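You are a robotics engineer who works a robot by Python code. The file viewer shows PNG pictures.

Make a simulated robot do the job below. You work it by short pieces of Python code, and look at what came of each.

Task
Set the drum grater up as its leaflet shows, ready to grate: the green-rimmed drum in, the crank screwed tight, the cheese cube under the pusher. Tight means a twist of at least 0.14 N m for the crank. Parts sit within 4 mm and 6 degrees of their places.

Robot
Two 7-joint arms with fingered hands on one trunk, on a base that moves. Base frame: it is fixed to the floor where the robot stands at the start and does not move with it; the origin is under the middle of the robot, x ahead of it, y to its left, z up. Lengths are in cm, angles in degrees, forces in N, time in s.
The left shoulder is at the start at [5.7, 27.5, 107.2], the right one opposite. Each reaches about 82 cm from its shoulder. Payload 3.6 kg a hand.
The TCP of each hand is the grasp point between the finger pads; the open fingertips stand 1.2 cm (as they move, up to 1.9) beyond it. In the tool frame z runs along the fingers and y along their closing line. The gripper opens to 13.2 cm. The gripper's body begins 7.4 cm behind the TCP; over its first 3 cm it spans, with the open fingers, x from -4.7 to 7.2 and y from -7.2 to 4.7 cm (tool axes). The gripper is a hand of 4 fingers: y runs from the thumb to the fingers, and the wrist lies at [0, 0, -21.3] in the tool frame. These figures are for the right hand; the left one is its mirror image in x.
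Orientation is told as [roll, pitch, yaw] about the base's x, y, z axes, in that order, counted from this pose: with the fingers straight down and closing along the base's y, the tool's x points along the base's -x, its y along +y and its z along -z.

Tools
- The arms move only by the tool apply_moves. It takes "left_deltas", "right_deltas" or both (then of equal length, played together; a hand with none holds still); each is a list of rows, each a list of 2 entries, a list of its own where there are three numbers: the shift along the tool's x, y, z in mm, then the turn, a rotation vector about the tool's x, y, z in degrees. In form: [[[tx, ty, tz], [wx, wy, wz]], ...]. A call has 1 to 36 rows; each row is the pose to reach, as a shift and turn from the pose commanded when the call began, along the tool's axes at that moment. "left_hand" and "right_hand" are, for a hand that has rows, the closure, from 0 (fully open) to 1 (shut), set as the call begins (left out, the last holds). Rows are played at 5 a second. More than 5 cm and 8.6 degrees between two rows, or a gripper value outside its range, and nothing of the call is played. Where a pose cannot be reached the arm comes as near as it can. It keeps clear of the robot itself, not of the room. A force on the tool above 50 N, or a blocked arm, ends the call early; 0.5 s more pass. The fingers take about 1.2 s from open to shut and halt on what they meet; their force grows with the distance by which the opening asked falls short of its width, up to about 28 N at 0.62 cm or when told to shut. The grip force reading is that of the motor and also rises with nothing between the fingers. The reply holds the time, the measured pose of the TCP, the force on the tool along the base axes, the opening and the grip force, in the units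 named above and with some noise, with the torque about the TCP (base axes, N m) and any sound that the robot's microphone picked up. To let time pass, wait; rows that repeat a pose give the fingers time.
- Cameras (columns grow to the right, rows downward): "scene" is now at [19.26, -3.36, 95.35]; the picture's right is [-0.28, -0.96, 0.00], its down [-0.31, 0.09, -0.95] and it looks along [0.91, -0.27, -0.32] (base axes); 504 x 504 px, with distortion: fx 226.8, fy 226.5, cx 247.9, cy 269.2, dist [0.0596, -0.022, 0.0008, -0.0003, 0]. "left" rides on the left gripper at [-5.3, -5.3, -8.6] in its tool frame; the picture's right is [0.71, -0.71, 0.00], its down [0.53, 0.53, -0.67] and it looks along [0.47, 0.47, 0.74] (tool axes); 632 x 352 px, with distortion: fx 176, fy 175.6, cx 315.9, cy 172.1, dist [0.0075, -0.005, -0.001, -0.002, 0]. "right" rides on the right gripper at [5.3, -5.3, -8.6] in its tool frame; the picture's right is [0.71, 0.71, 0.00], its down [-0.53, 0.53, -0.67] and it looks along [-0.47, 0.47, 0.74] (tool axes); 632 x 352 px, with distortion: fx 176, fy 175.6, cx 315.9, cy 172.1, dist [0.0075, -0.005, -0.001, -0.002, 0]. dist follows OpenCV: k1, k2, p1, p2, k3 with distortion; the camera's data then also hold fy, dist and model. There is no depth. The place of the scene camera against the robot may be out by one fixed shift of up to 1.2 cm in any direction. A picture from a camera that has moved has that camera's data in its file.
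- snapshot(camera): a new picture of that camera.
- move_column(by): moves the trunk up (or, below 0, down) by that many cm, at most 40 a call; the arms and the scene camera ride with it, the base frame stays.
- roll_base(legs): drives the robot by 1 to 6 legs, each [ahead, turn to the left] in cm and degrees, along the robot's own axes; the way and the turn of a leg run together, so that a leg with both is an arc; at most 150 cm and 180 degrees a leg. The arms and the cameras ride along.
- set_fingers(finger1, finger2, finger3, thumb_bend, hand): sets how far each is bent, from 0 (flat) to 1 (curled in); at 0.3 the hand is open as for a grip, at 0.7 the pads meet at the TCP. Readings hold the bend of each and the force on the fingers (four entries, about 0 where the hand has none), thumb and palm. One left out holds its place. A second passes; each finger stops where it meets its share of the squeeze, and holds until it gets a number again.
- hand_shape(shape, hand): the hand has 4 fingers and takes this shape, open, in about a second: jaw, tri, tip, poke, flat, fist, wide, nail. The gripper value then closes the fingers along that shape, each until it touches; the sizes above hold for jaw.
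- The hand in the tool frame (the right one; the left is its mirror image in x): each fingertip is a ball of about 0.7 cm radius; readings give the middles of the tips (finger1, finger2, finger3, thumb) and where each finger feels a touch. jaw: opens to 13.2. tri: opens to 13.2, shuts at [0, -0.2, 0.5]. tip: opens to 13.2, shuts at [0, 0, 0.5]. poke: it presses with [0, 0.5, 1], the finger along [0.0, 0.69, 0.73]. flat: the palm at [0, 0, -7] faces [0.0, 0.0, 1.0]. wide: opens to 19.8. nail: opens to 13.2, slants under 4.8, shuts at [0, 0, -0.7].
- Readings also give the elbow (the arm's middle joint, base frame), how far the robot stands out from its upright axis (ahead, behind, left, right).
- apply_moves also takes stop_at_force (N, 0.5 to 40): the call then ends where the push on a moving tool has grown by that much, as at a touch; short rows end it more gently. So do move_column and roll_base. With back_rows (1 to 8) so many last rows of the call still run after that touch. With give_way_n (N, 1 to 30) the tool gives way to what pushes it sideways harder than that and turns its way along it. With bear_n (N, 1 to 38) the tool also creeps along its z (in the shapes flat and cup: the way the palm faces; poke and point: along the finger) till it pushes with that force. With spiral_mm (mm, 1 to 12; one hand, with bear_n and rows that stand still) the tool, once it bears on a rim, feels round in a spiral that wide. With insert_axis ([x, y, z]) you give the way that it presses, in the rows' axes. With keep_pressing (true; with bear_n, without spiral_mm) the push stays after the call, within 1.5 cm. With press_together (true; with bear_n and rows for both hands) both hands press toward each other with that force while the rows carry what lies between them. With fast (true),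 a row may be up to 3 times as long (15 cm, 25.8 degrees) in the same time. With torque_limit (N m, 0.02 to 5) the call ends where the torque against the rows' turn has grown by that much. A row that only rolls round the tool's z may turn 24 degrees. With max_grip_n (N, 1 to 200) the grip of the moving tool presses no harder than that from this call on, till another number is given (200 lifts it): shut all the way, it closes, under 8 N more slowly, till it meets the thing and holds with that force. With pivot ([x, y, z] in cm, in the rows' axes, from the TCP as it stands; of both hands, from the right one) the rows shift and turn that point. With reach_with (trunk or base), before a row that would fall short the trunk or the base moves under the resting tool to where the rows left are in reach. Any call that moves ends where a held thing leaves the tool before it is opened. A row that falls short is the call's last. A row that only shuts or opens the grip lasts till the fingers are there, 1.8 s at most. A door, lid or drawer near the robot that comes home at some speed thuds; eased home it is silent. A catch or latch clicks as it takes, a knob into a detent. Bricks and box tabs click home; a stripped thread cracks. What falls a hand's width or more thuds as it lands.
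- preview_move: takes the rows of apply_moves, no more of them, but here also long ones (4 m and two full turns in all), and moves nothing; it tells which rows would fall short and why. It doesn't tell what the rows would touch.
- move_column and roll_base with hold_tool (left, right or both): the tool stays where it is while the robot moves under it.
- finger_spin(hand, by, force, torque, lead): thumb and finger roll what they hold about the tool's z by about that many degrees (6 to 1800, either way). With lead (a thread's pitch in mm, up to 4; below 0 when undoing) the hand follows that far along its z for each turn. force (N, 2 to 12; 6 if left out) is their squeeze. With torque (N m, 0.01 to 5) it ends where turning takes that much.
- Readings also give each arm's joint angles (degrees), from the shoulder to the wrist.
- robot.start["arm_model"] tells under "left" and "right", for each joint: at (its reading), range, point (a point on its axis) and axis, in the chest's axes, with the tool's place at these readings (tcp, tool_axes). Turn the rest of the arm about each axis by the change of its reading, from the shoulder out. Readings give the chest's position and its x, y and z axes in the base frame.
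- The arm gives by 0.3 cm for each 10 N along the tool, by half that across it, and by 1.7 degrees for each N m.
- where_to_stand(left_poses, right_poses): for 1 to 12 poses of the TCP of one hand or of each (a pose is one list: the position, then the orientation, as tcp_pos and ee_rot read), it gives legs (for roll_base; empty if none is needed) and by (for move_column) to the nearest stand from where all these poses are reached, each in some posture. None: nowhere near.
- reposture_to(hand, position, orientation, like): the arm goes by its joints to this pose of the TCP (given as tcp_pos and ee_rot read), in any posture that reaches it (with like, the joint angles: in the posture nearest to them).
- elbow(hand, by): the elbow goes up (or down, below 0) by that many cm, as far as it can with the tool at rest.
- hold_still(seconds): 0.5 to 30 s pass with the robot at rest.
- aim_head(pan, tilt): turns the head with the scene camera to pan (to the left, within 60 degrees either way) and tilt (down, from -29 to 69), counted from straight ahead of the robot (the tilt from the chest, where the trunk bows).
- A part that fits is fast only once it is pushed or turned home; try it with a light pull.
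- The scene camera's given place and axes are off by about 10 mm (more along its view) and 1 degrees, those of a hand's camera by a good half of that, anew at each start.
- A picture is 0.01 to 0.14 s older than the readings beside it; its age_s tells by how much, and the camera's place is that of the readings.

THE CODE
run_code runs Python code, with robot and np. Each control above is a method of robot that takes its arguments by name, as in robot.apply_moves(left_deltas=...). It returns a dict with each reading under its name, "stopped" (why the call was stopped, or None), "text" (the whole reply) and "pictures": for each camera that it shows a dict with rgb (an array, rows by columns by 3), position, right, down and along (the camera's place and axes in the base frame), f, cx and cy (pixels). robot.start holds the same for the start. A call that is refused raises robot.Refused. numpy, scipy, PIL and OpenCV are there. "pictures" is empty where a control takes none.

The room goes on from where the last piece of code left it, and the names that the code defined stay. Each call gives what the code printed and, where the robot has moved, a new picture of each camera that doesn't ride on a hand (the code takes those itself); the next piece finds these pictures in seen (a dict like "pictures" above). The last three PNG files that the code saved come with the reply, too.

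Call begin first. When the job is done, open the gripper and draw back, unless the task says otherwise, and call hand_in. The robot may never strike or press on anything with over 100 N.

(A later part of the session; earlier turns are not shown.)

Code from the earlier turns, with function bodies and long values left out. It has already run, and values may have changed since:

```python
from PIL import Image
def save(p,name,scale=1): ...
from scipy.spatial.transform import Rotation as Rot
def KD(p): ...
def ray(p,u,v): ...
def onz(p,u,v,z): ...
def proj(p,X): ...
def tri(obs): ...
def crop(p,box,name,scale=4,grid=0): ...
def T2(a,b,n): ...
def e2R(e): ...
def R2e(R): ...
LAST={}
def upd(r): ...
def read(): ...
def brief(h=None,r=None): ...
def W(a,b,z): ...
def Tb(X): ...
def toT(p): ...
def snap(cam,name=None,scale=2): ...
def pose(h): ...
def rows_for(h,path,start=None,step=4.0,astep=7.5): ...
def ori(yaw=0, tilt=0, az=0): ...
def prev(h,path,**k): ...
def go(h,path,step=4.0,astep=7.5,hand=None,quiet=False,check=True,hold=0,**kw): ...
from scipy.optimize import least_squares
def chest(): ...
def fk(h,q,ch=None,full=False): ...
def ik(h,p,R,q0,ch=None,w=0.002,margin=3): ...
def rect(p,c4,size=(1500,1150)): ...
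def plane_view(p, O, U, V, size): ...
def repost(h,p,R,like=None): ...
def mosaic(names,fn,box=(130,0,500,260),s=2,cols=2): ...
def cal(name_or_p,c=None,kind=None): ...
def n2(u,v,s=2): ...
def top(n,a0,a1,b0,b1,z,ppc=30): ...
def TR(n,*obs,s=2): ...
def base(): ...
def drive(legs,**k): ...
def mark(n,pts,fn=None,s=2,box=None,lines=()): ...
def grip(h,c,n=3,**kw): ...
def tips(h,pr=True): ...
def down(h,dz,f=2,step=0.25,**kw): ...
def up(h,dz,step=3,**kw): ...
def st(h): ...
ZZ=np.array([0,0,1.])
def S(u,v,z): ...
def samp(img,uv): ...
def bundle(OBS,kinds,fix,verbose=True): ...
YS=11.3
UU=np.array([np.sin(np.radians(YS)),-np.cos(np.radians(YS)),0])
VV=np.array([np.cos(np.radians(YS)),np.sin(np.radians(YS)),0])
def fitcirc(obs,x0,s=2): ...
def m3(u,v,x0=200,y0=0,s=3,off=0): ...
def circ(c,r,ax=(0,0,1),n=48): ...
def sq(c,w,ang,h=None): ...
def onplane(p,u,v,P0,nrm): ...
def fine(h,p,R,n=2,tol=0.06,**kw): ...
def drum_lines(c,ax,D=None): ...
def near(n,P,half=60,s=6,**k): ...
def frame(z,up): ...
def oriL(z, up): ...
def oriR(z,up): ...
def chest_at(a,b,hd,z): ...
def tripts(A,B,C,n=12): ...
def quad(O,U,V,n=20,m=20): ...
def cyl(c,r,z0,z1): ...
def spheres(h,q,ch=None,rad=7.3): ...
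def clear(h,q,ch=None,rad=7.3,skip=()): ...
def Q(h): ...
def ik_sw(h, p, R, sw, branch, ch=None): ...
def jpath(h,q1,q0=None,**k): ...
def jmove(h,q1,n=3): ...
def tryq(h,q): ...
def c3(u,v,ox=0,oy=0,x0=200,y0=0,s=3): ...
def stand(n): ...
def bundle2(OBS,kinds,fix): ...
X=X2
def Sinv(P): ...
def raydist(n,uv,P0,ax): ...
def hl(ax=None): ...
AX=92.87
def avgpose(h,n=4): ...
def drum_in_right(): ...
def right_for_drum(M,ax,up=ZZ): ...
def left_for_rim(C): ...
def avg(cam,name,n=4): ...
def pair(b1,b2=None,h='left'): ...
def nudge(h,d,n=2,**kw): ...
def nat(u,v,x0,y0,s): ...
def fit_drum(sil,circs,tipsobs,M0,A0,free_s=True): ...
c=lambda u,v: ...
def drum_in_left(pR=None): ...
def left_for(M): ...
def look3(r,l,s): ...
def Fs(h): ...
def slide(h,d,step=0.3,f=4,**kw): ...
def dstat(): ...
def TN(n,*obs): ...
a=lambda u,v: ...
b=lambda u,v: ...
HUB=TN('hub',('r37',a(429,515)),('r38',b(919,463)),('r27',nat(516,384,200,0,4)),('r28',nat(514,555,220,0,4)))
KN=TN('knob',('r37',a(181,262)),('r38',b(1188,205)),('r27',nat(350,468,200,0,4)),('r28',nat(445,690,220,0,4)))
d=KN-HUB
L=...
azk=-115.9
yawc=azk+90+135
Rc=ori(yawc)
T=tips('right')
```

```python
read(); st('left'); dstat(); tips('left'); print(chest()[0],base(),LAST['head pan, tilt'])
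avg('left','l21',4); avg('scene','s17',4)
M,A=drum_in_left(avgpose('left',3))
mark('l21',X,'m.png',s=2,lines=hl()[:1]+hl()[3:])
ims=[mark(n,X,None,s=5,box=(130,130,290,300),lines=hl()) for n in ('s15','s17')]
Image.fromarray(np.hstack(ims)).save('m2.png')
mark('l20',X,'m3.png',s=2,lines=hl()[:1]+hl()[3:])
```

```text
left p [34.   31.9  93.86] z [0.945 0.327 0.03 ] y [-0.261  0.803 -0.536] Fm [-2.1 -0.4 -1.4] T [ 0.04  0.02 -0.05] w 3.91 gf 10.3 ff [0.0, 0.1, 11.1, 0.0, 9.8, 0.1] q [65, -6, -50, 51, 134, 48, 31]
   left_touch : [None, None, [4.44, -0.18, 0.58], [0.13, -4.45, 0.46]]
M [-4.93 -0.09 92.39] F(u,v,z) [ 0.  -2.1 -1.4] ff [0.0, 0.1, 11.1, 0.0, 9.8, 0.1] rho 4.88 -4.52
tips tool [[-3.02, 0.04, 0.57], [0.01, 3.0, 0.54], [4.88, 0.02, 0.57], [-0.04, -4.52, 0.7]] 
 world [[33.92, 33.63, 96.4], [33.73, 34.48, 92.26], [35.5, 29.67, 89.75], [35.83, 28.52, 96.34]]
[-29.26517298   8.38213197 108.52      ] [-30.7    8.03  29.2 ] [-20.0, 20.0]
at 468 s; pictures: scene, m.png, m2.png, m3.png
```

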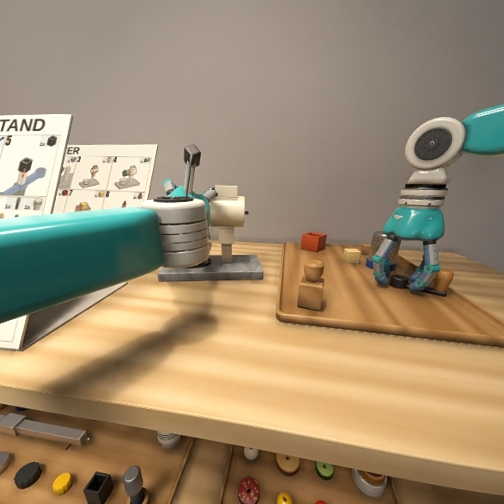

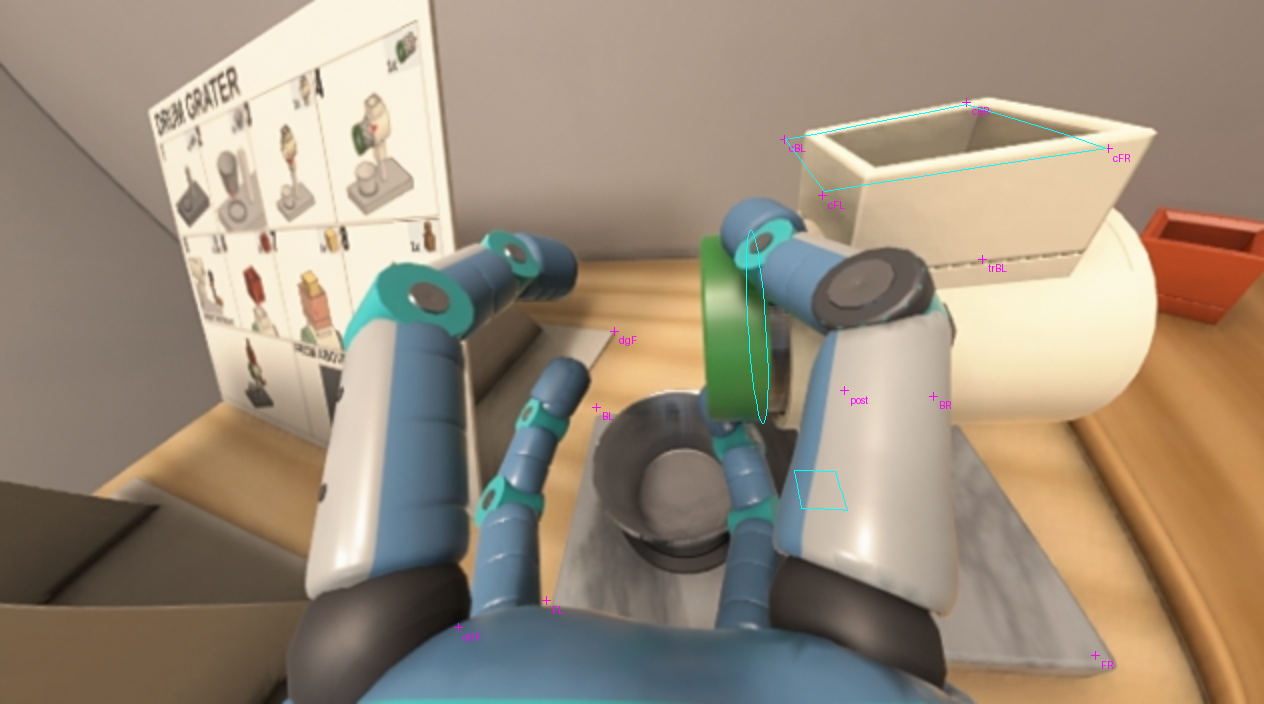

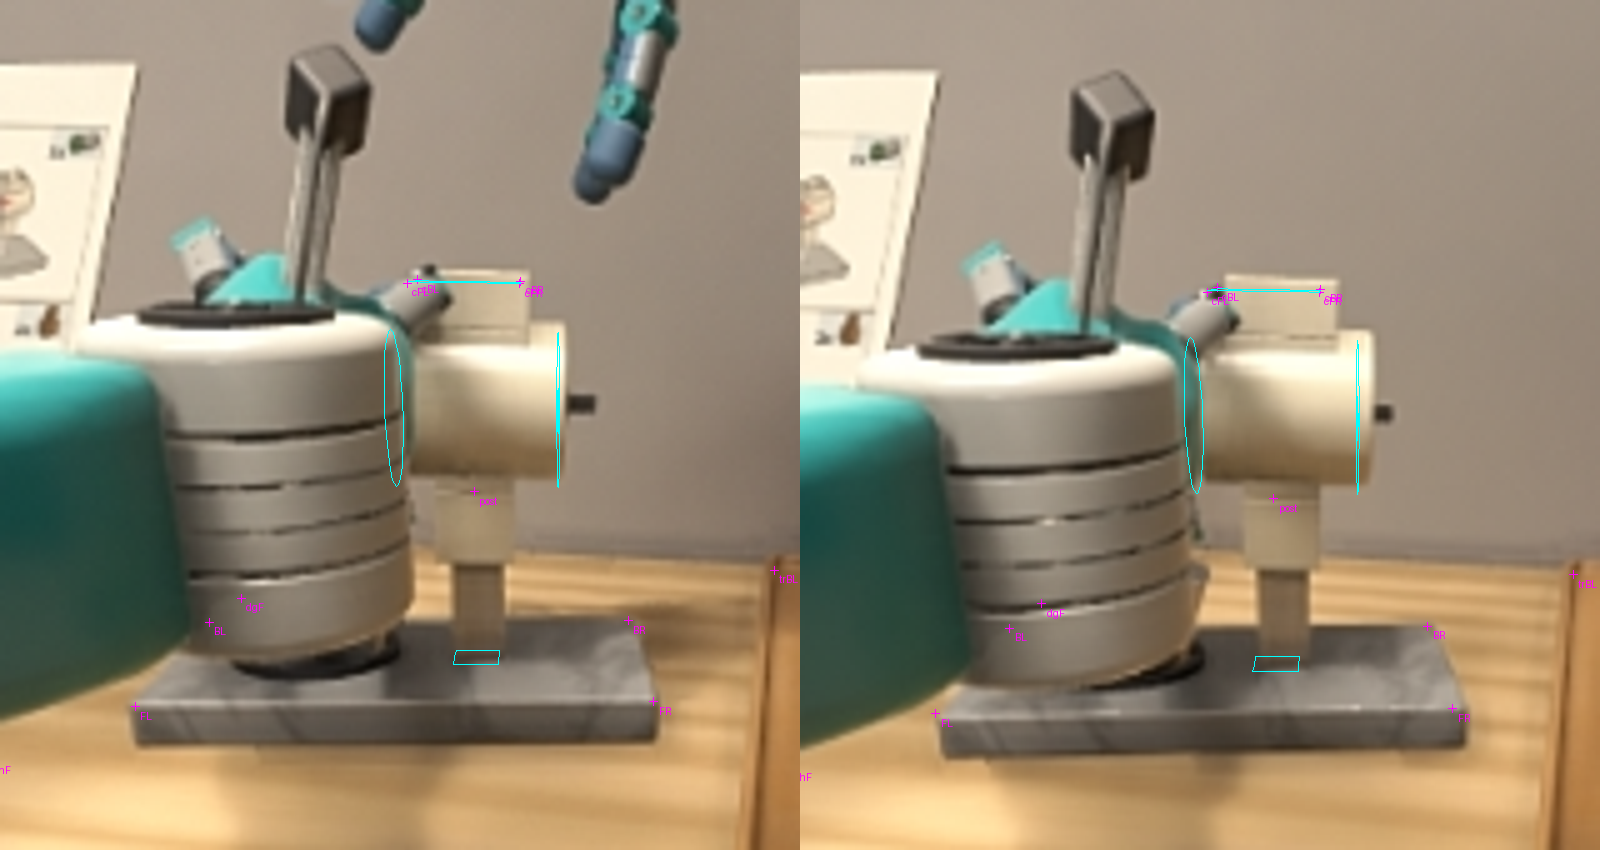

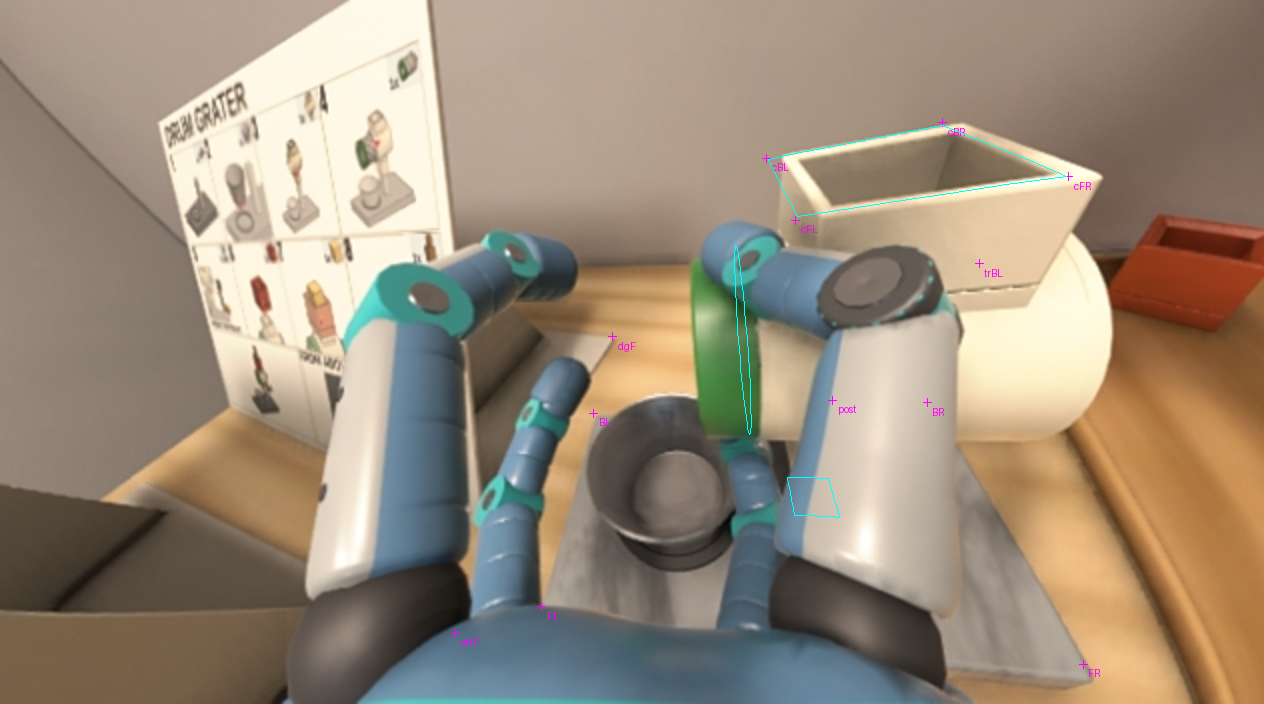

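```python
pair(0.42,0.425); tips('left')
slide('left',-VV*2-UU*0.3+ZZ*0.2,step=0.3,f=3); st('left')
slide('left',-VV*3-UU*0.7,step=0.6,f=3); st('left')
avg('left','l21',4)
mark('l21',X,'m.png',s=2,lines=hl()[:1]+hl()[3:])
st('right')
```

```text
0.42 0.425 rho f3 [ 5.38 -0.04  0.47] th [ 0.02 -5.92  0.66] ff [0.0, 0.0, 0.3, 0.1, 2.6, 0.0] FL [-1.7  2.8  0.5] FR [-0.4 -0.2  0.7] [None, None, [4.78, -0.29, 0.53], [0.45, -6.48, -1.66]]
tips tool [[-3.02, 0.04, 0.57], [0.01, 3.0, 0.54], [5.38, -0.04, 0.47], [0.02, -5.92, 0.66]] 
 world [[33.84, 34.04, 96.43], [33.65, 34.88, 92.29], [35.48, 29.73, 89.41], [36.12, 27.79, 97.11]]
left p [31.96 31.85 94.23] z [0.944 0.329 0.03 ] y [-0.262  0.801 -0.538] Fm [-0.1  0.3  0.5] T [-0.04  0.01  0.01] w 5.14 gf 0.1 ff [0.0, 0.1, 0.0, 0.0, 0.1, 0.1] q [61, -4, -50, 60, 136, 52, 26]
left p [29.1  32.02 94.12] z [0.944 0.327 0.031] y [-0.26   0.802 -0.538] Fm [-0.1 -0.1  0.7] T [-0.02  0.01 -0.01] w 5.2 gf 0.0 ff [0.0, 0.0, 0.0, 0.1, 0.0, 0.0] q [56, -1, -50, 72, 136, 56, 21]
right p [32.82 -8.79 82.46] z [-0.003  0.003 -1.   ] y [-0.943 -0.334  0.002] Fm [ 0.  -0.5  0.3] T [0.02 0.02 0.  ] w 4.95 gf 0.1 ff [0.1, 0.1, 0.0, 0.1, 0.0, 0.1] q [59, 79, -62, 92, 90, -80, -144]
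at 474 s; pictures: scene, m.png
```

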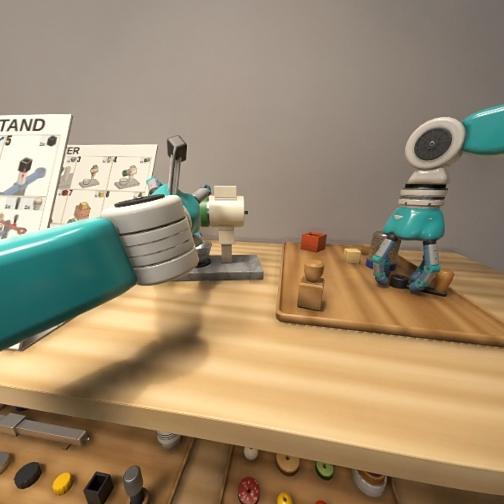

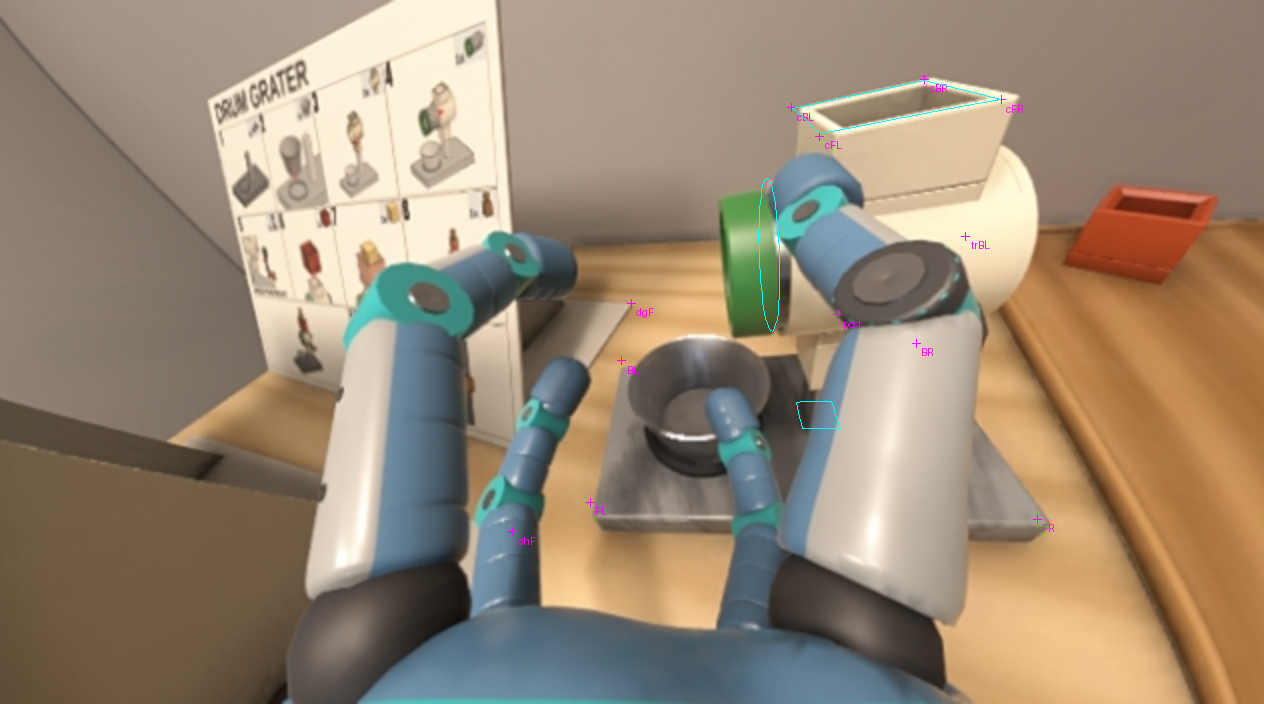

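```python
down('right',1.2,f=3,step=0.12); pz,_=avgpose('right',3); T=tips('right'); print('floor',T[:,2].min()-0.7, pz)
```

```text
right p [32.97 -8.9  81.99] z [-0.002  0.001 -1.   ] y [-0.943 -0.334  0.002] F [ 1.  -0.4  2.3] T [-0.08 -0.01  0.03] w 5.0 gf 0.0 ff [1.2, 1.0, 0.0, 0.0, 0.1, 0.1] q [58, 79, -62, 92, 90, -80, -144]
  STOPPED: stopped in row 6 (right hand): the force on the tool changed by as much as was asked; the commanded pose now lies on the row's line, as far along as the tool got
   right_touch : [[3.02, -0.18, 1.33], [0.12, 3.08, 1.36], None, None]
tips tool [[3.07, 0.06, 0.47], [-0.04, 3.22, 0.51], [-3.15, 0.06, 0.47], [0.0, -3.12, 0.47]] 
 world [[33.75, -11.83, 81.55], [29.73, -9.95, 81.53], [31.67, -5.96, 81.57], [35.72, -7.87, 81.55]]
floor 80.8256913154604 [32.83728786 -8.92356467 82.01666667]
at 477 s; pictures: scene
```

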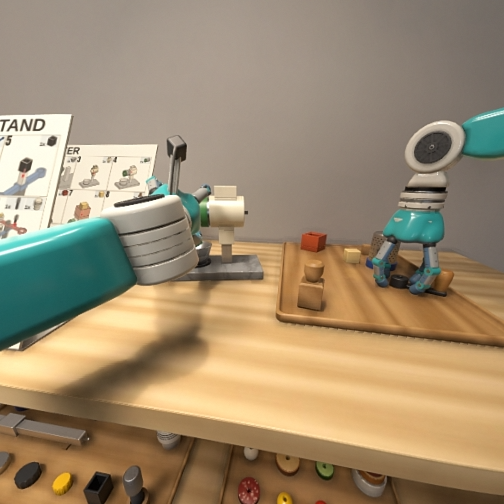

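```python
fine('right',np.array([32.72,-8.72,82.3]),Rc,n=2)
grip('right',1.0,n=6,max_grip_n=5); T=tips('right')
grip('right',1.0,n=5,max_grip_n=14); T=tips('right')
CG=avgpose('right',4); print(CG[0])
avg('right','r40',3)
up('right',1.5,step=0.5,quiet=True); up('right',3,step=1); read(); st('right')
avg('right','r41',3); avg('scene','s16',2)
ims=[mark(n,{},None,s=4,box=(230,80,430,260)) for n in ('r40','r41')]
Image.fromarray(np.hstack(ims)).save('m.png')
near('s16',[32,-10,88],half=50,s=7).save('m2.png')
```

```text
right p [32.82 -8.62 82.2 ] z [-0.003  0.003 -1.   ] y [-0.945 -0.327  0.002] Fm [-0.1  0.   0.2] T [-0.02 -0.02 -0.02] w 5.05 gf 0.1 ff [0.1, 0.0, 0.0, 0.0, 0.1, 0.0] q [59, 78, -62, 92, 90, -80, -144]
right p [32.82 -8.62 82.21] z [-0.003  0.003 -1.   ] y [-0.945 -0.327  0.002] Fm [0.1 0.1 0.1] T [-0.01 -0.04 -0.01] w 2.13 gf 4.6 ff [4.1, 4.1, 2.8, 0.0, 4.8, 0.0] q [59, 78, -62, 92, 90, -80, -144]
   right_touch : [[1.35, -0.08, 0.53], [-0.03, 1.45, 0.51], [-1.28, 0.07, 0.52], [-0.03, -1.24, 0.55]]
tips tool [[1.89, -0.02, 0.46], [-0.03, 1.93, 0.53], [-1.83, -0.01, 0.49], [-0.02, -1.58, 0.55]] 
 world [[33.45, -10.4, 81.74], [30.98, -9.22, 81.68], [32.23, -6.89, 81.73], [34.3, -8.08, 81.66]]
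right p [32.82 -8.63 82.19] z [-0.003  0.003 -1.   ] y [-0.945 -0.327  0.002] Fm [0.1 0.3 0. ] T [-0.01  0.02  0.02] w 2.18 gf 13.6 ff [12.2, 13.1, 11.0, 0.0, 13.4, 0.0] q [59, 78, -62, 92, 90, -80, -144]
   right_touch : [[1.38, -0.02, 0.48], [-0.02, 1.46, 0.56], [-1.34, 0.0, 0.36], [-0.04, -1.28, 0.49]]
tips tool [[1.77, -0.02, 0.51], [0.02, 1.94, 0.43], [-1.68, -0.02, 0.4], [0.0, -1.61, 0.5]] 
 world [[33.42, -10.29, 81.67], [30.99, -9.28, 81.76], [32.29, -7.03, 81.8], [34.34, -8.1, 81.69]]
[32.82072186 -8.62650756 82.195     ]
right p [32.76 -8.61 86.67] z [-0.003  0.003 -1.   ] y [-0.945 -0.327  0.002] F [-0.2  0.2 -0.4] T [ 0.03 -0.03  0.03] w 2.15 gf 13.9 ff [12.5, 12.4, 11.3, 0.0, 13.3, 0.0] q [62, 81, -60, 93, 92, -85, -143]
   right_touch : [[1.31, -0.06, 0.47], [-0.04, 1.53, 0.51], [-1.27, 0.03, 0.4], [0.04, -1.25, 0.54]]
right p [32.77 -8.6  86.65] z [-0.003  0.003 -1.   ] y [-0.945 -0.327  0.002] Fm [ 0.  -0.  -0.1] T [-0.03 -0.05 -0.01] w 2.14 gf 12.9 ff [12.4, 12.4, 11.2, 0.0, 13.2, 0.0] q [62, 81, -60, 93, 92, -85, -143]
   right_touch : [[1.35, 0.04, 0.5], [0.04, 1.5, 0.47], [-1.31, -0.02, 0.39], [0.07, -1.2, 0.43]]
at 488 s; pictures: scene, m.png, m2.png
```

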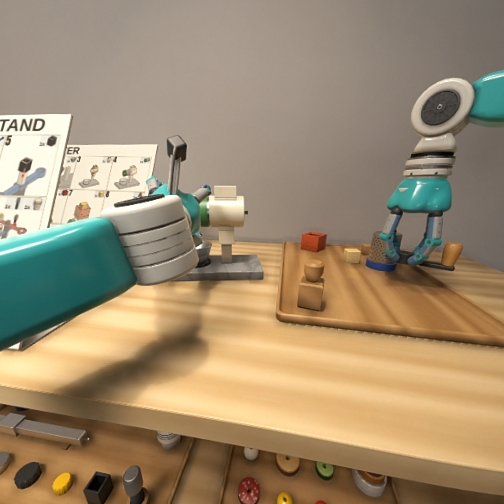

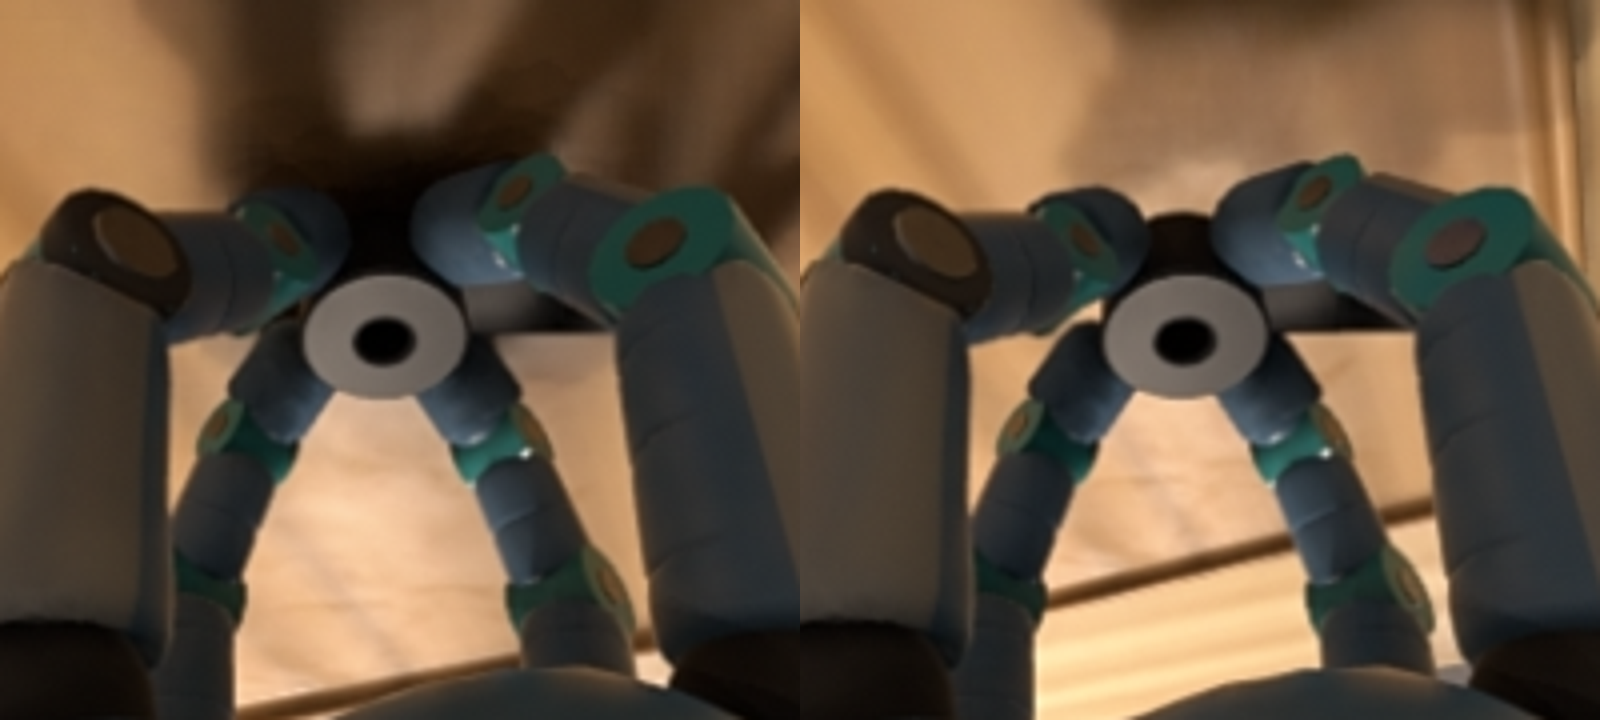

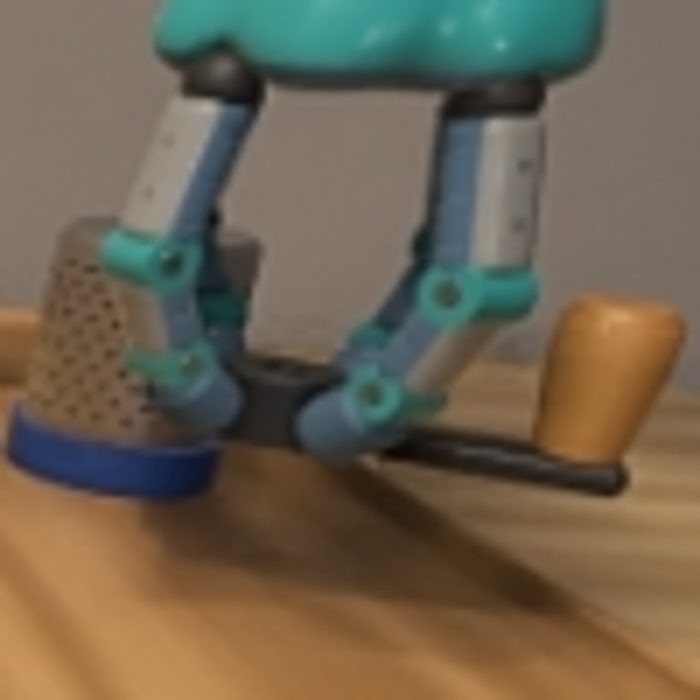

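```python
cH=np.array([0.04,0.14,1.47]); cA=CG[1].T@(-ZZ)
def Rcr(ang,ax=None):
    ax=-UU if ax is None else ax
    R=oriR(ax,ZZ)@Rot.from_euler('z',ang,degrees=True).as_matrix()
    return R
up('right',13,step=3,quiet=True)
go('right',[([33,-4,102],ori(20))],step=3,quiet=True)
go('right',[([35,6,103],ori(-45,45,95)),(S(8,0,AX+8),Rcr(-90))],step=3,astep=7)
q=Q('right'); pts=fk('right',q,None,True)[2]; print('elbow',pts[3].round(1),'wrist',pts[5].round(1))
upd(robot.aim_head(pan=-42,tilt=12)); avg('scene','s18',3)
p,R=pose('right'); Wc=p-21.3*R[:,2]; fa=(pts[5]-pts[3]); j6=np.cross(fa,R[:,2]); j6/=np.linalg.norm(j6); print(Wc,j6)
mark('s18',dict(W=Wc,bs=[43.5,-9.7,90.45],tcp=p),'m.png',s=4,box=(130,140,400,330),lines=[circ(Wc+j6*4.65,4.3,j6),circ(Wc-j6*4.65,4.3,j6)])
for uv in ((200,680),(450,681),(700,686)): print(onz(cal('r28'),*nat(*uv,220,0,4),81.5).round(1))
```

```text
right p [ 38.23  17.19 100.93] z [-0.196  0.981 -0.   ] y [0.695 0.139 0.706] F [-0.3 -0.2 -0.5] T [-0.01  0.02 -0.02] w 2.14 gf 14.1 ff [14.1, 13.6, 12.0, 0.0, 13.8, 0.0] q [56, 46, -25, 53, 141, -68, -36]
   right_touch : [[1.45, 0.06, 0.51], [0.03, 1.51, 0.54], [-1.37, 0.05, 0.39], [-0.02, -1.18, 0.53]]
elbow [ 16.9 -17.4  98.9] wrist [ 42.3  -3.6 101.2]
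[ 42.40155157  -3.67173356 101.00239017] [-0.08342632 -0.01423407  0.99641228]
[ 18.8 -16.1  81.5]
[ 30.6 -16.1  81.5]
[ 42.4 -16.3  81.5]
at 498 s; pictures: scene, m.png
```

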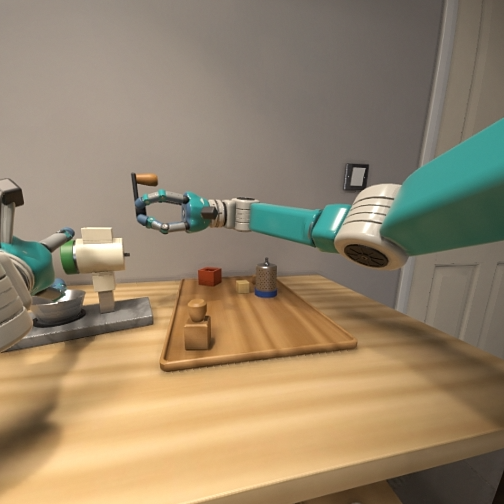

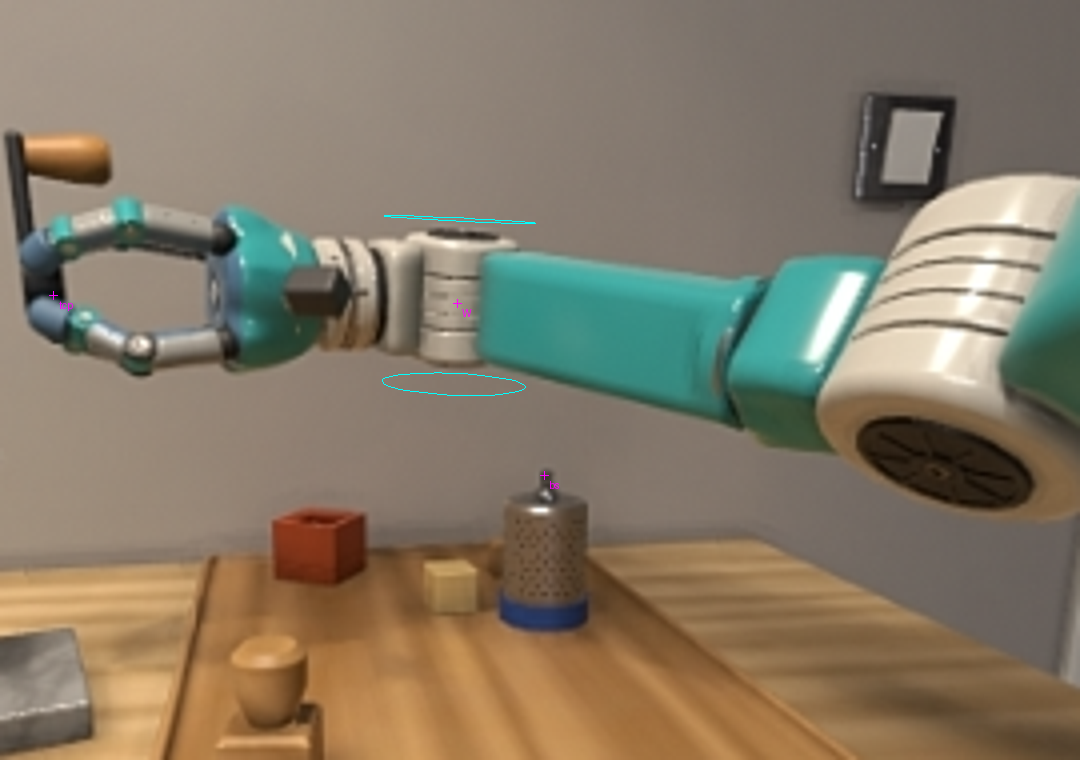

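```python
go('right',[(S(8.4,0,AX+8),Rcr(0))],step=2,astep=8,quiet=True); avg('right','r42',5)
go('right',[(S(8.4,0,AX),Rcr(0))],step=1,stop_at_force=3); print(Tb(LAST['right_elbow']).round(1)); avg('right','r43',5)
upd(robot.aim_head(pan=-30,tilt=12)); avg('scene','s19',4)
go('right',[(S(8.4,0,AX),Rcr(-80))],step=1,stop_at_force=3); avg('right','r44',5); avg('left','l22',5)
ims=[mark(n,{},None,s=4,box=(230,10,430,210),lines=hl()) for n in ('r42','r43','r44')]
Image.fromarray(np.hstack(ims)).save('m.png')
mark('l22',{},'m2.png',s=4,box=(280,10,632,290),lines=hl()[:1])
```

```text
right p [38.54 17.09 93.06] z [-0.197  0.98   0.001] y [ 0.694  0.141 -0.706] F [-0.6 -0.5  0.4] T [0.02 0.01 0.01] w 2.05 gf 14.1 ff [14.4, 13.7, 12.4, 0.1, 13.2, 0.0] q [54, 38, -22, 40, 138, -75, 42]
   right_touch : [[1.35, -0.09, 0.45], [0.06, 1.53, 0.48], [-1.34, -0.06, 0.4], [-0.02, -1.15, 0.43]]
[ 16.2 -14.7  96.3]
right p [38.16 17.1  92.7 ] z [-0.192  0.981 -0.003] y [0.805 0.159 0.572] F [-0.1 -0.3 -0.1] T [ 0.02  0.01 -0.04] w 2.15 gf 14.3 ff [14.5, 13.8, 12.6, 0.0, 13.6, 0.0] q [51, 35, -12, 43, 128, -76, -34]
   right_touch : [[1.35, -0.03, 0.53], [-0.03, 1.54, 0.59], [-1.33, 0.02, 0.46], [-0.02, -1.17, 0.53]]
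at 508 s; pictures: scene, m2.png
```

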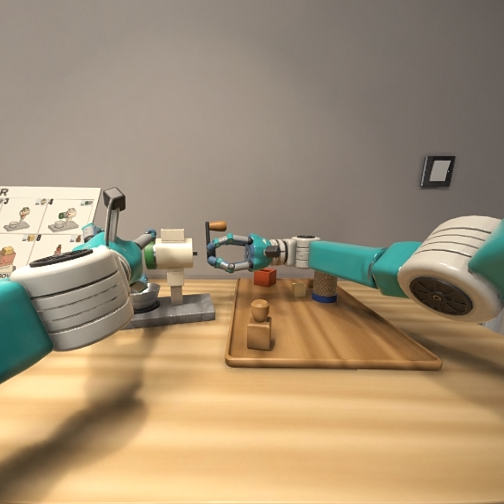

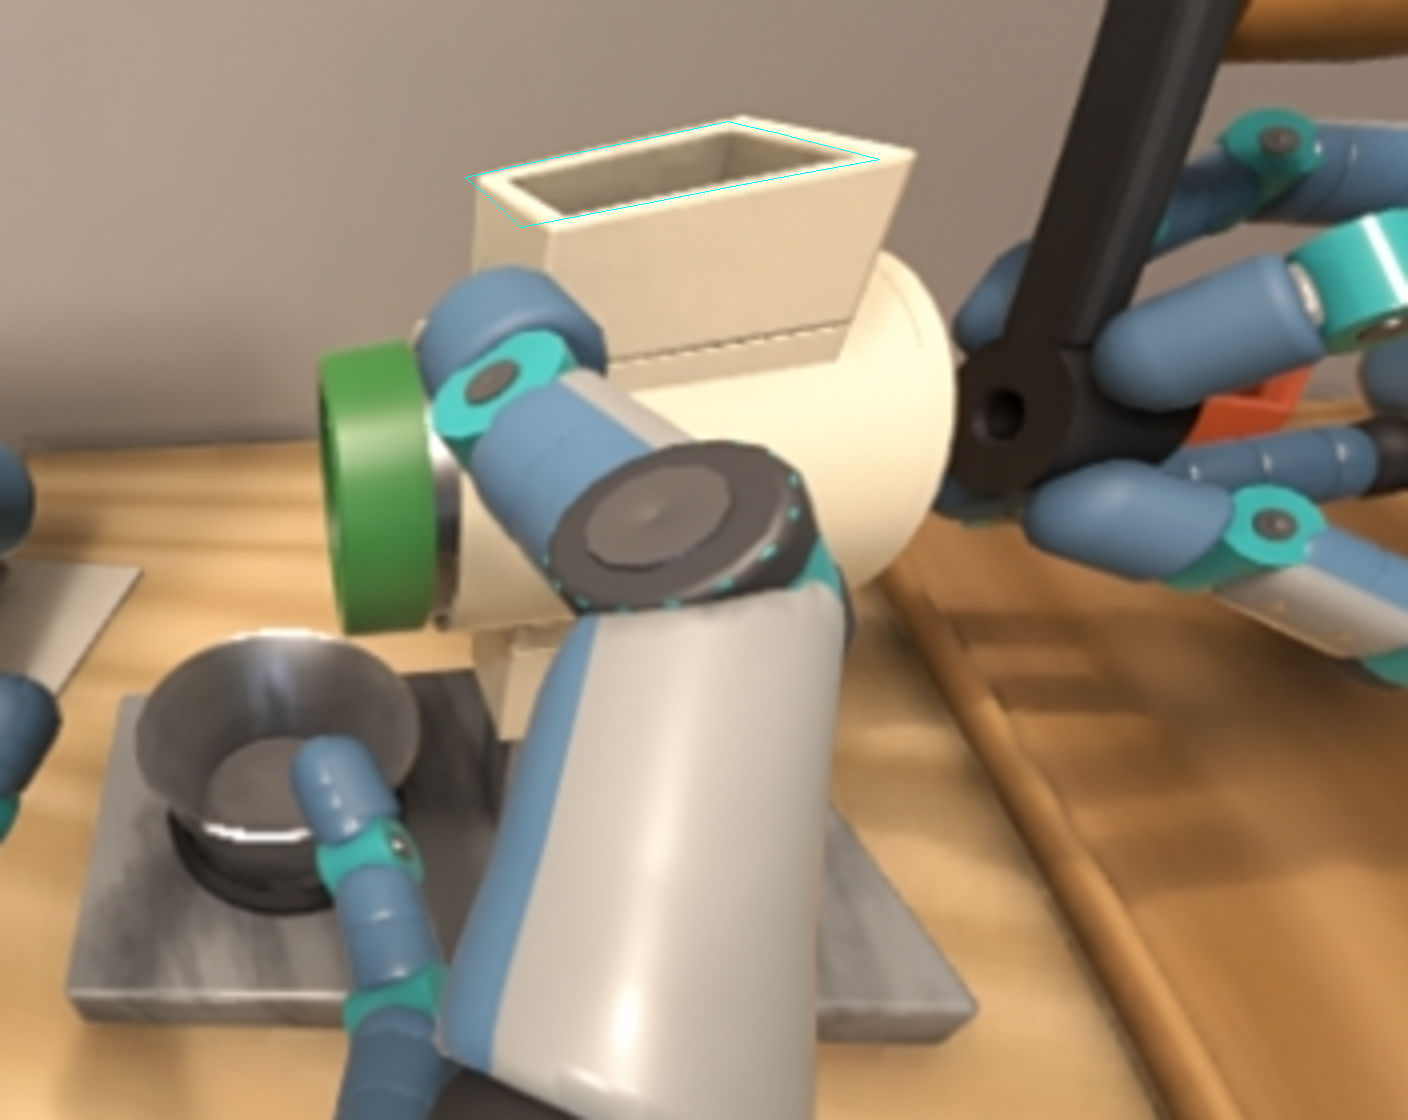

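View /workdir/runs/start0/m.png

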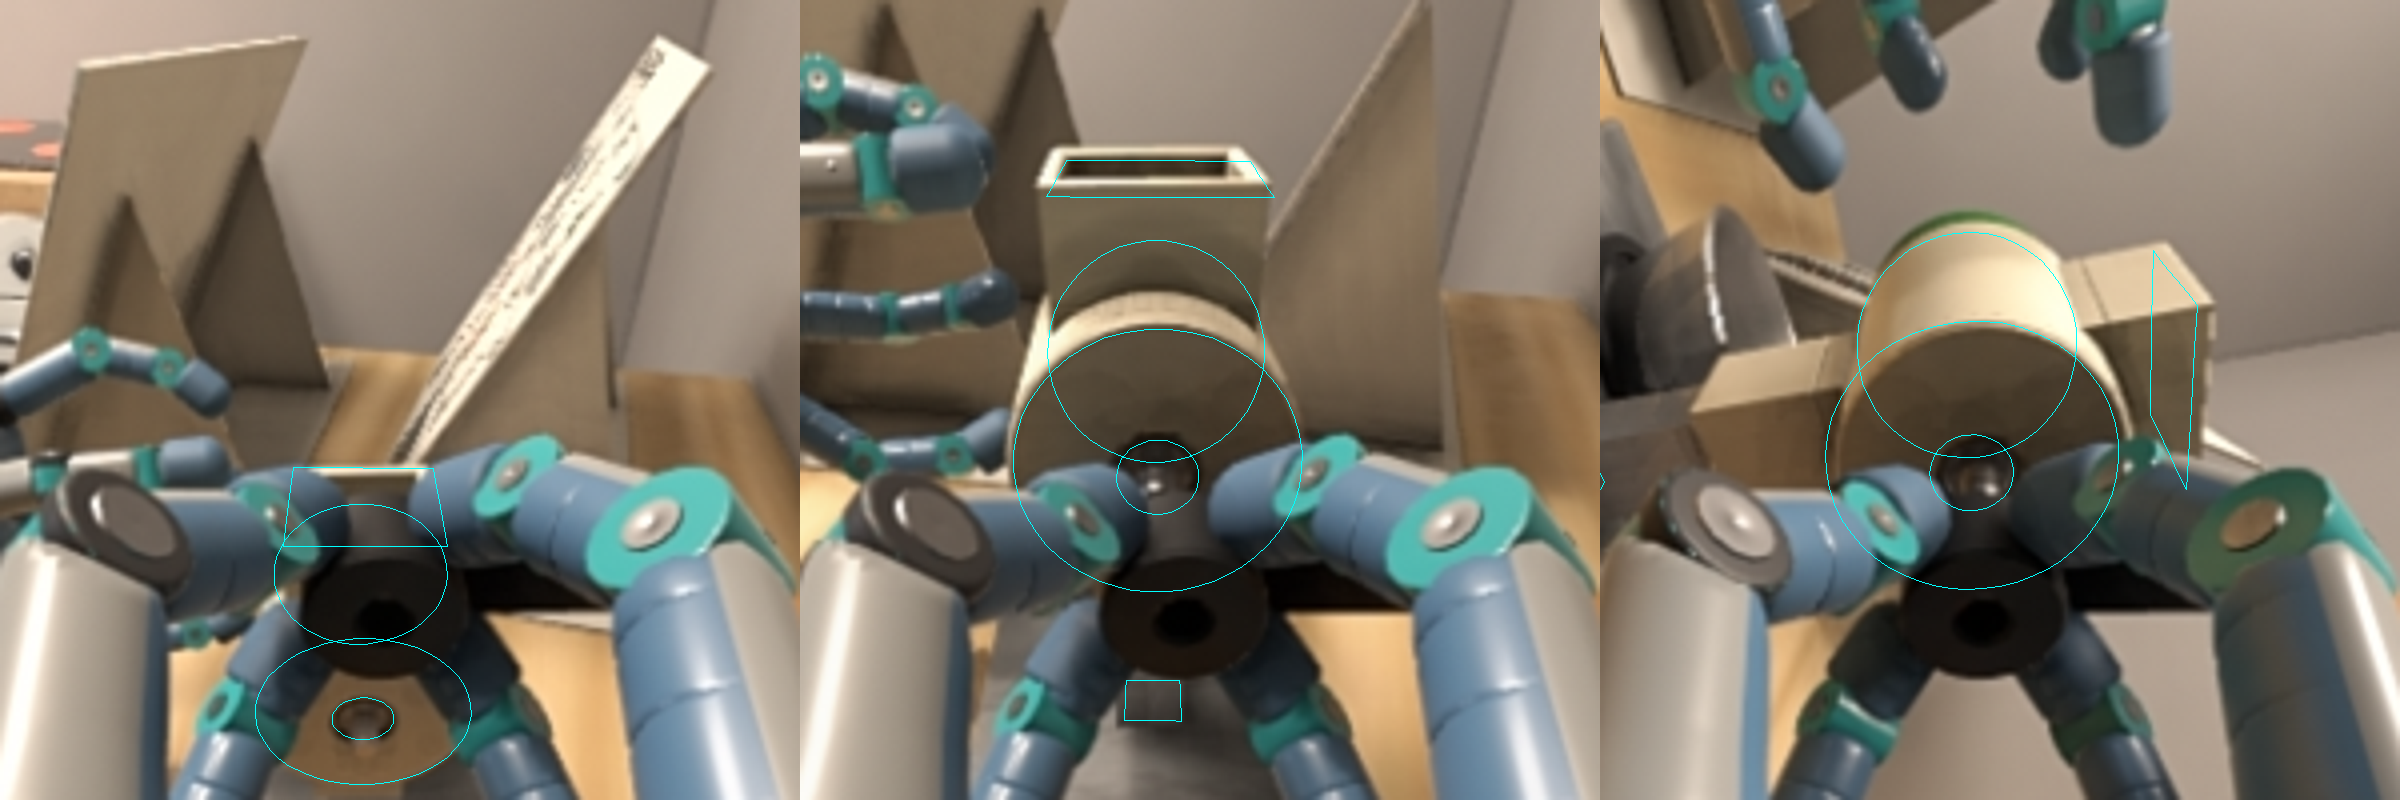

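```python
def HP(x,loc):
    a=np.radians(YS+x[3]); u=np.array([np.sin(a),-np.cos(a),0]); v=np.array([np.cos(a),np.sin(a),0]); loc=np.atleast_2d(loc)
    return S(x[0],x[1],x[2])+loc[:,:1]*u+loc[:,1:2]*v+loc[:,2:]*ZZ
CH=dict(FL=[-2.125,-2.125,97.85],FR=[2.125,-2.125,97.85],BR=[2.125,2.125,97.85],BL=[-2.125,2.125,97.85])
def fit_h(pts,curves=(),prior=(0,0,0,0),w=(.1,.1,.1,.3)):
    def f(x):
        r=[]
        for n,uv,loc in pts: r+=list(proj(cal(n),HP(x,loc))[0]-uv)
        for n,uv,(uu,rad) in curves:
            t=np.linspace(0,2*np.pi,721); P=proj(cal(n),HP(x,np.stack([0*t+uu,rad*np.cos(t),AX+rad*np.sin(t)],1))); r.append(np.linalg.norm(P-uv,axis=1).min())
        return np.r_[r,(x-np.array(prior))*w]
    o=least_squares(f,np.array(prior,float)+.01,diff_step=1e-2,x_scale=1); print('du,dv,dz,dyaw',o.x.round(2),'res',o.fun.round(1)); return o.x
a=lambda u,v:nat(u-800,v,230,10,4); b=lambda u,v:nat(u-1600,v,230,10,4); c=lambda u,v:nat(u,v,280,10,4)
xr=fit_h([('r43',a(1037,186),CH['FR']),('r43',a(1271,184),CH['BR']),('r43',a(1050,148),CH['FL']),('r43',a(1243,147),CH['BL']),('r44',b(2216,303),CH['FR']),('r44',b(2168,242),CH['FL'])],
 [('r43',a(1155,328),(3.65,3.1)),('r43',a(1007,450),(3.65,3.13)),('r43',a(1303,450),(3.65,3.13)),('r44',b(1985,323),(3.65,3.1)),('r44',b(1836,440),(3.65,3.13)),('r44',b(2133,440),(3.65,3.13))])
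xl=fit_h([('l22',c(553,232),CH['FL']),('l22',c(916,153),CH['FR']),('l22',c(745,115),CH['BR']),('l22',c(477,178),CH['BL']),('l22',c(68,993),Sinv(X['FL'])),('l22',c(979,1010),Sinv(X['FR'])),('l22',c(120,699),Sinv(X['BL']))])
print(Sinv(X['FL']),Sinv(X['FR']))
```

```text
du,dv,dz,dyaw [ 0.36 -0.19  0.25  1.78] res [-0.3 -0.2  0.   0.3  0.7  0.5 -0.4  0.8  0.1  0.2 -0.  -0.   1.3  0.3
  0.1  0.4  0.1  0.2  0.  -0.   0.   0.5]
du,dv,dz,dyaw [ 0.18 -0.39  0.03  1.75] res [-1.  -1.   0.9  0.7  0.3  1.2  0.  -0.1 -0.6  0.3  0.2 -0.9 -0.1 -0.8
  0.  -0.   0.   0.5]
[-13.10149543  -5.95353164  81.97098657] [ 7.45965842 -5.73702612 81.98649098]
at 508 s; pictures: none, as the robot has not moved
```

```python
POSTL=S(xl[0],xl[1],0)[:2]; POSTR=S(xr[0],xr[1],0)[:2]; AXL=AX+xl[2]; AXR=AX+xr[2]
POST=(POSTL+POSTR)/2; YS=YS+1.76
UU=np.array([np.sin(np.radians(YS)),-np.cos(np.radians(YS)),0]); VV=np.array([np.cos(np.radians(YS)),np.sin(np.radians(YS)),0])
def SL(u,v=0,dz=0): return np.r_[POSTL,AXL+dz]+u*UU+v*VV
def SR(u,v=0,dz=0): return np.r_[POSTR,AXR+dz]+u*UU+v*VV
def SLi(P): d=P-SL(0); return np.array([d@UU,d@VV,d[2]]).round(2)
def SRi(P): d=P-SR(0); return np.array([d@UU,d@VV,d[2]]).round(2)
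zH=VV+0.05*UU; zH/=np.linalg.norm(zH); RH=oriL(zH,ZZ); rtH=np.cross(zH,ZZ)
def left_hold(C): return C-3.45*rtH-0.55*zH
go('right',[(SR(8.3),Rcr(-132))],step=1,stop_at_force=3)
go('left',[(left_hold(SL(-4.55,-4.5)),RH)],step=1,astep=4,stop_at_force=3); print(clear('left',Q('left'),rad=3.2))
pair(0.41,0.41); print([SLi(t) for t in tips('left',False)])
go('left',[(left_hold(SL(-4.55,0)),RH)],step=0.5,stop_at_force=2.5); read(); print([SLi(t) for t in tips('left',False)],Fs('left'))
avg('left','l23',3); avg('right','r45',3)
mark('l23',{},'m2.png',s=4,box=(280,10,580,290),lines=[circ(SL(-5.2),3.05,UU),circ(SL(-3.15),3.13,UU)])
mark('r45',{},'m.png',s=4,box=(200,0,460,200))
```

```text
right p [38.43 16.77 93.05] z [-0.223  0.975  0.002] y [0.045 0.008 0.999] F [-0.8 -0.  -0.2] T [0.05 0.   0.  ] w 2.08 gf 14.0 ff [14.4, 13.7, 12.4, 0.1, 12.9, 0.0] q [54, 34, -9, 37, 125, -81, -88]
   right_touch : [[1.43, 0.02, 0.45], [-0.03, 1.53, 0.49], [-1.29, 0.03, 0.44], [0.01, -1.15, 0.48]]
left p [29.47 31.66 92.87] z [ 0.984  0.178 -0.001] y [-0.127  0.694 -0.708] F [-0.  -0.2 -0.1] T [ 0.02 -0.02  0.03] w 5.2 gf 0.0 ff [0.1, 0.1, 0.0, 0.0, 0.1, 0.0] q [53, 2, -47, 74, 141, 44, 28]
   right_touch : [[1.43, -0.08, 0.51], [-0.08, 1.49, 0.5], [-1.26, 0.04, 0.33], [-0.04, -1.21, 0.52]]
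{'bowl': (4.3, 'tip'), 'housing': (2.7, 'tip')}
0.41 0.41 rho f3 [5.43 0.04 0.49] th [ 0.02 -5.5   0.43] ff [0.0, 0.0, 0.0, 0.1, 0.0, 0.0] FL [ 0.1 -0.   0.1] FR [ 0.1  0.2 -0.5] None
[array([-10.17,  -4.47,   2.08]), array([-10.1 ,  -4.51,  -2.16]), array([-4.18, -4.84, -3.88]), array([-4.12, -4.89,  3.87])]
left p [34.14 32.73 92.9 ] z [0.984 0.176 0.002] y [-0.124  0.7   -0.703] F [0.3 0.3 0.3] T [ 0.02 -0.    0.02] w 4.74 gf 0.0 ff [0.0, 0.1, 0.0, 0.1, 0.0, 0.1] q [60, -3, -44, 56, 137, 36, 35]
   right_touch : [[1.42, 0.02, 0.53], [-0.01, 1.5, 0.49], [-1.35, 0.0, 0.39], [-0.01, -1.19, 0.49]]
[array([-10.17,   0.32,   2.11]), array([-10.14,   0.29,  -2.13]), array([-4.24, -0.05, -3.9 ]), array([-4.11, -0.12,  3.84])] [ 0.1 -0.3 -0.3]
at 516 s; pictures: scene, m2.png, m.png
```

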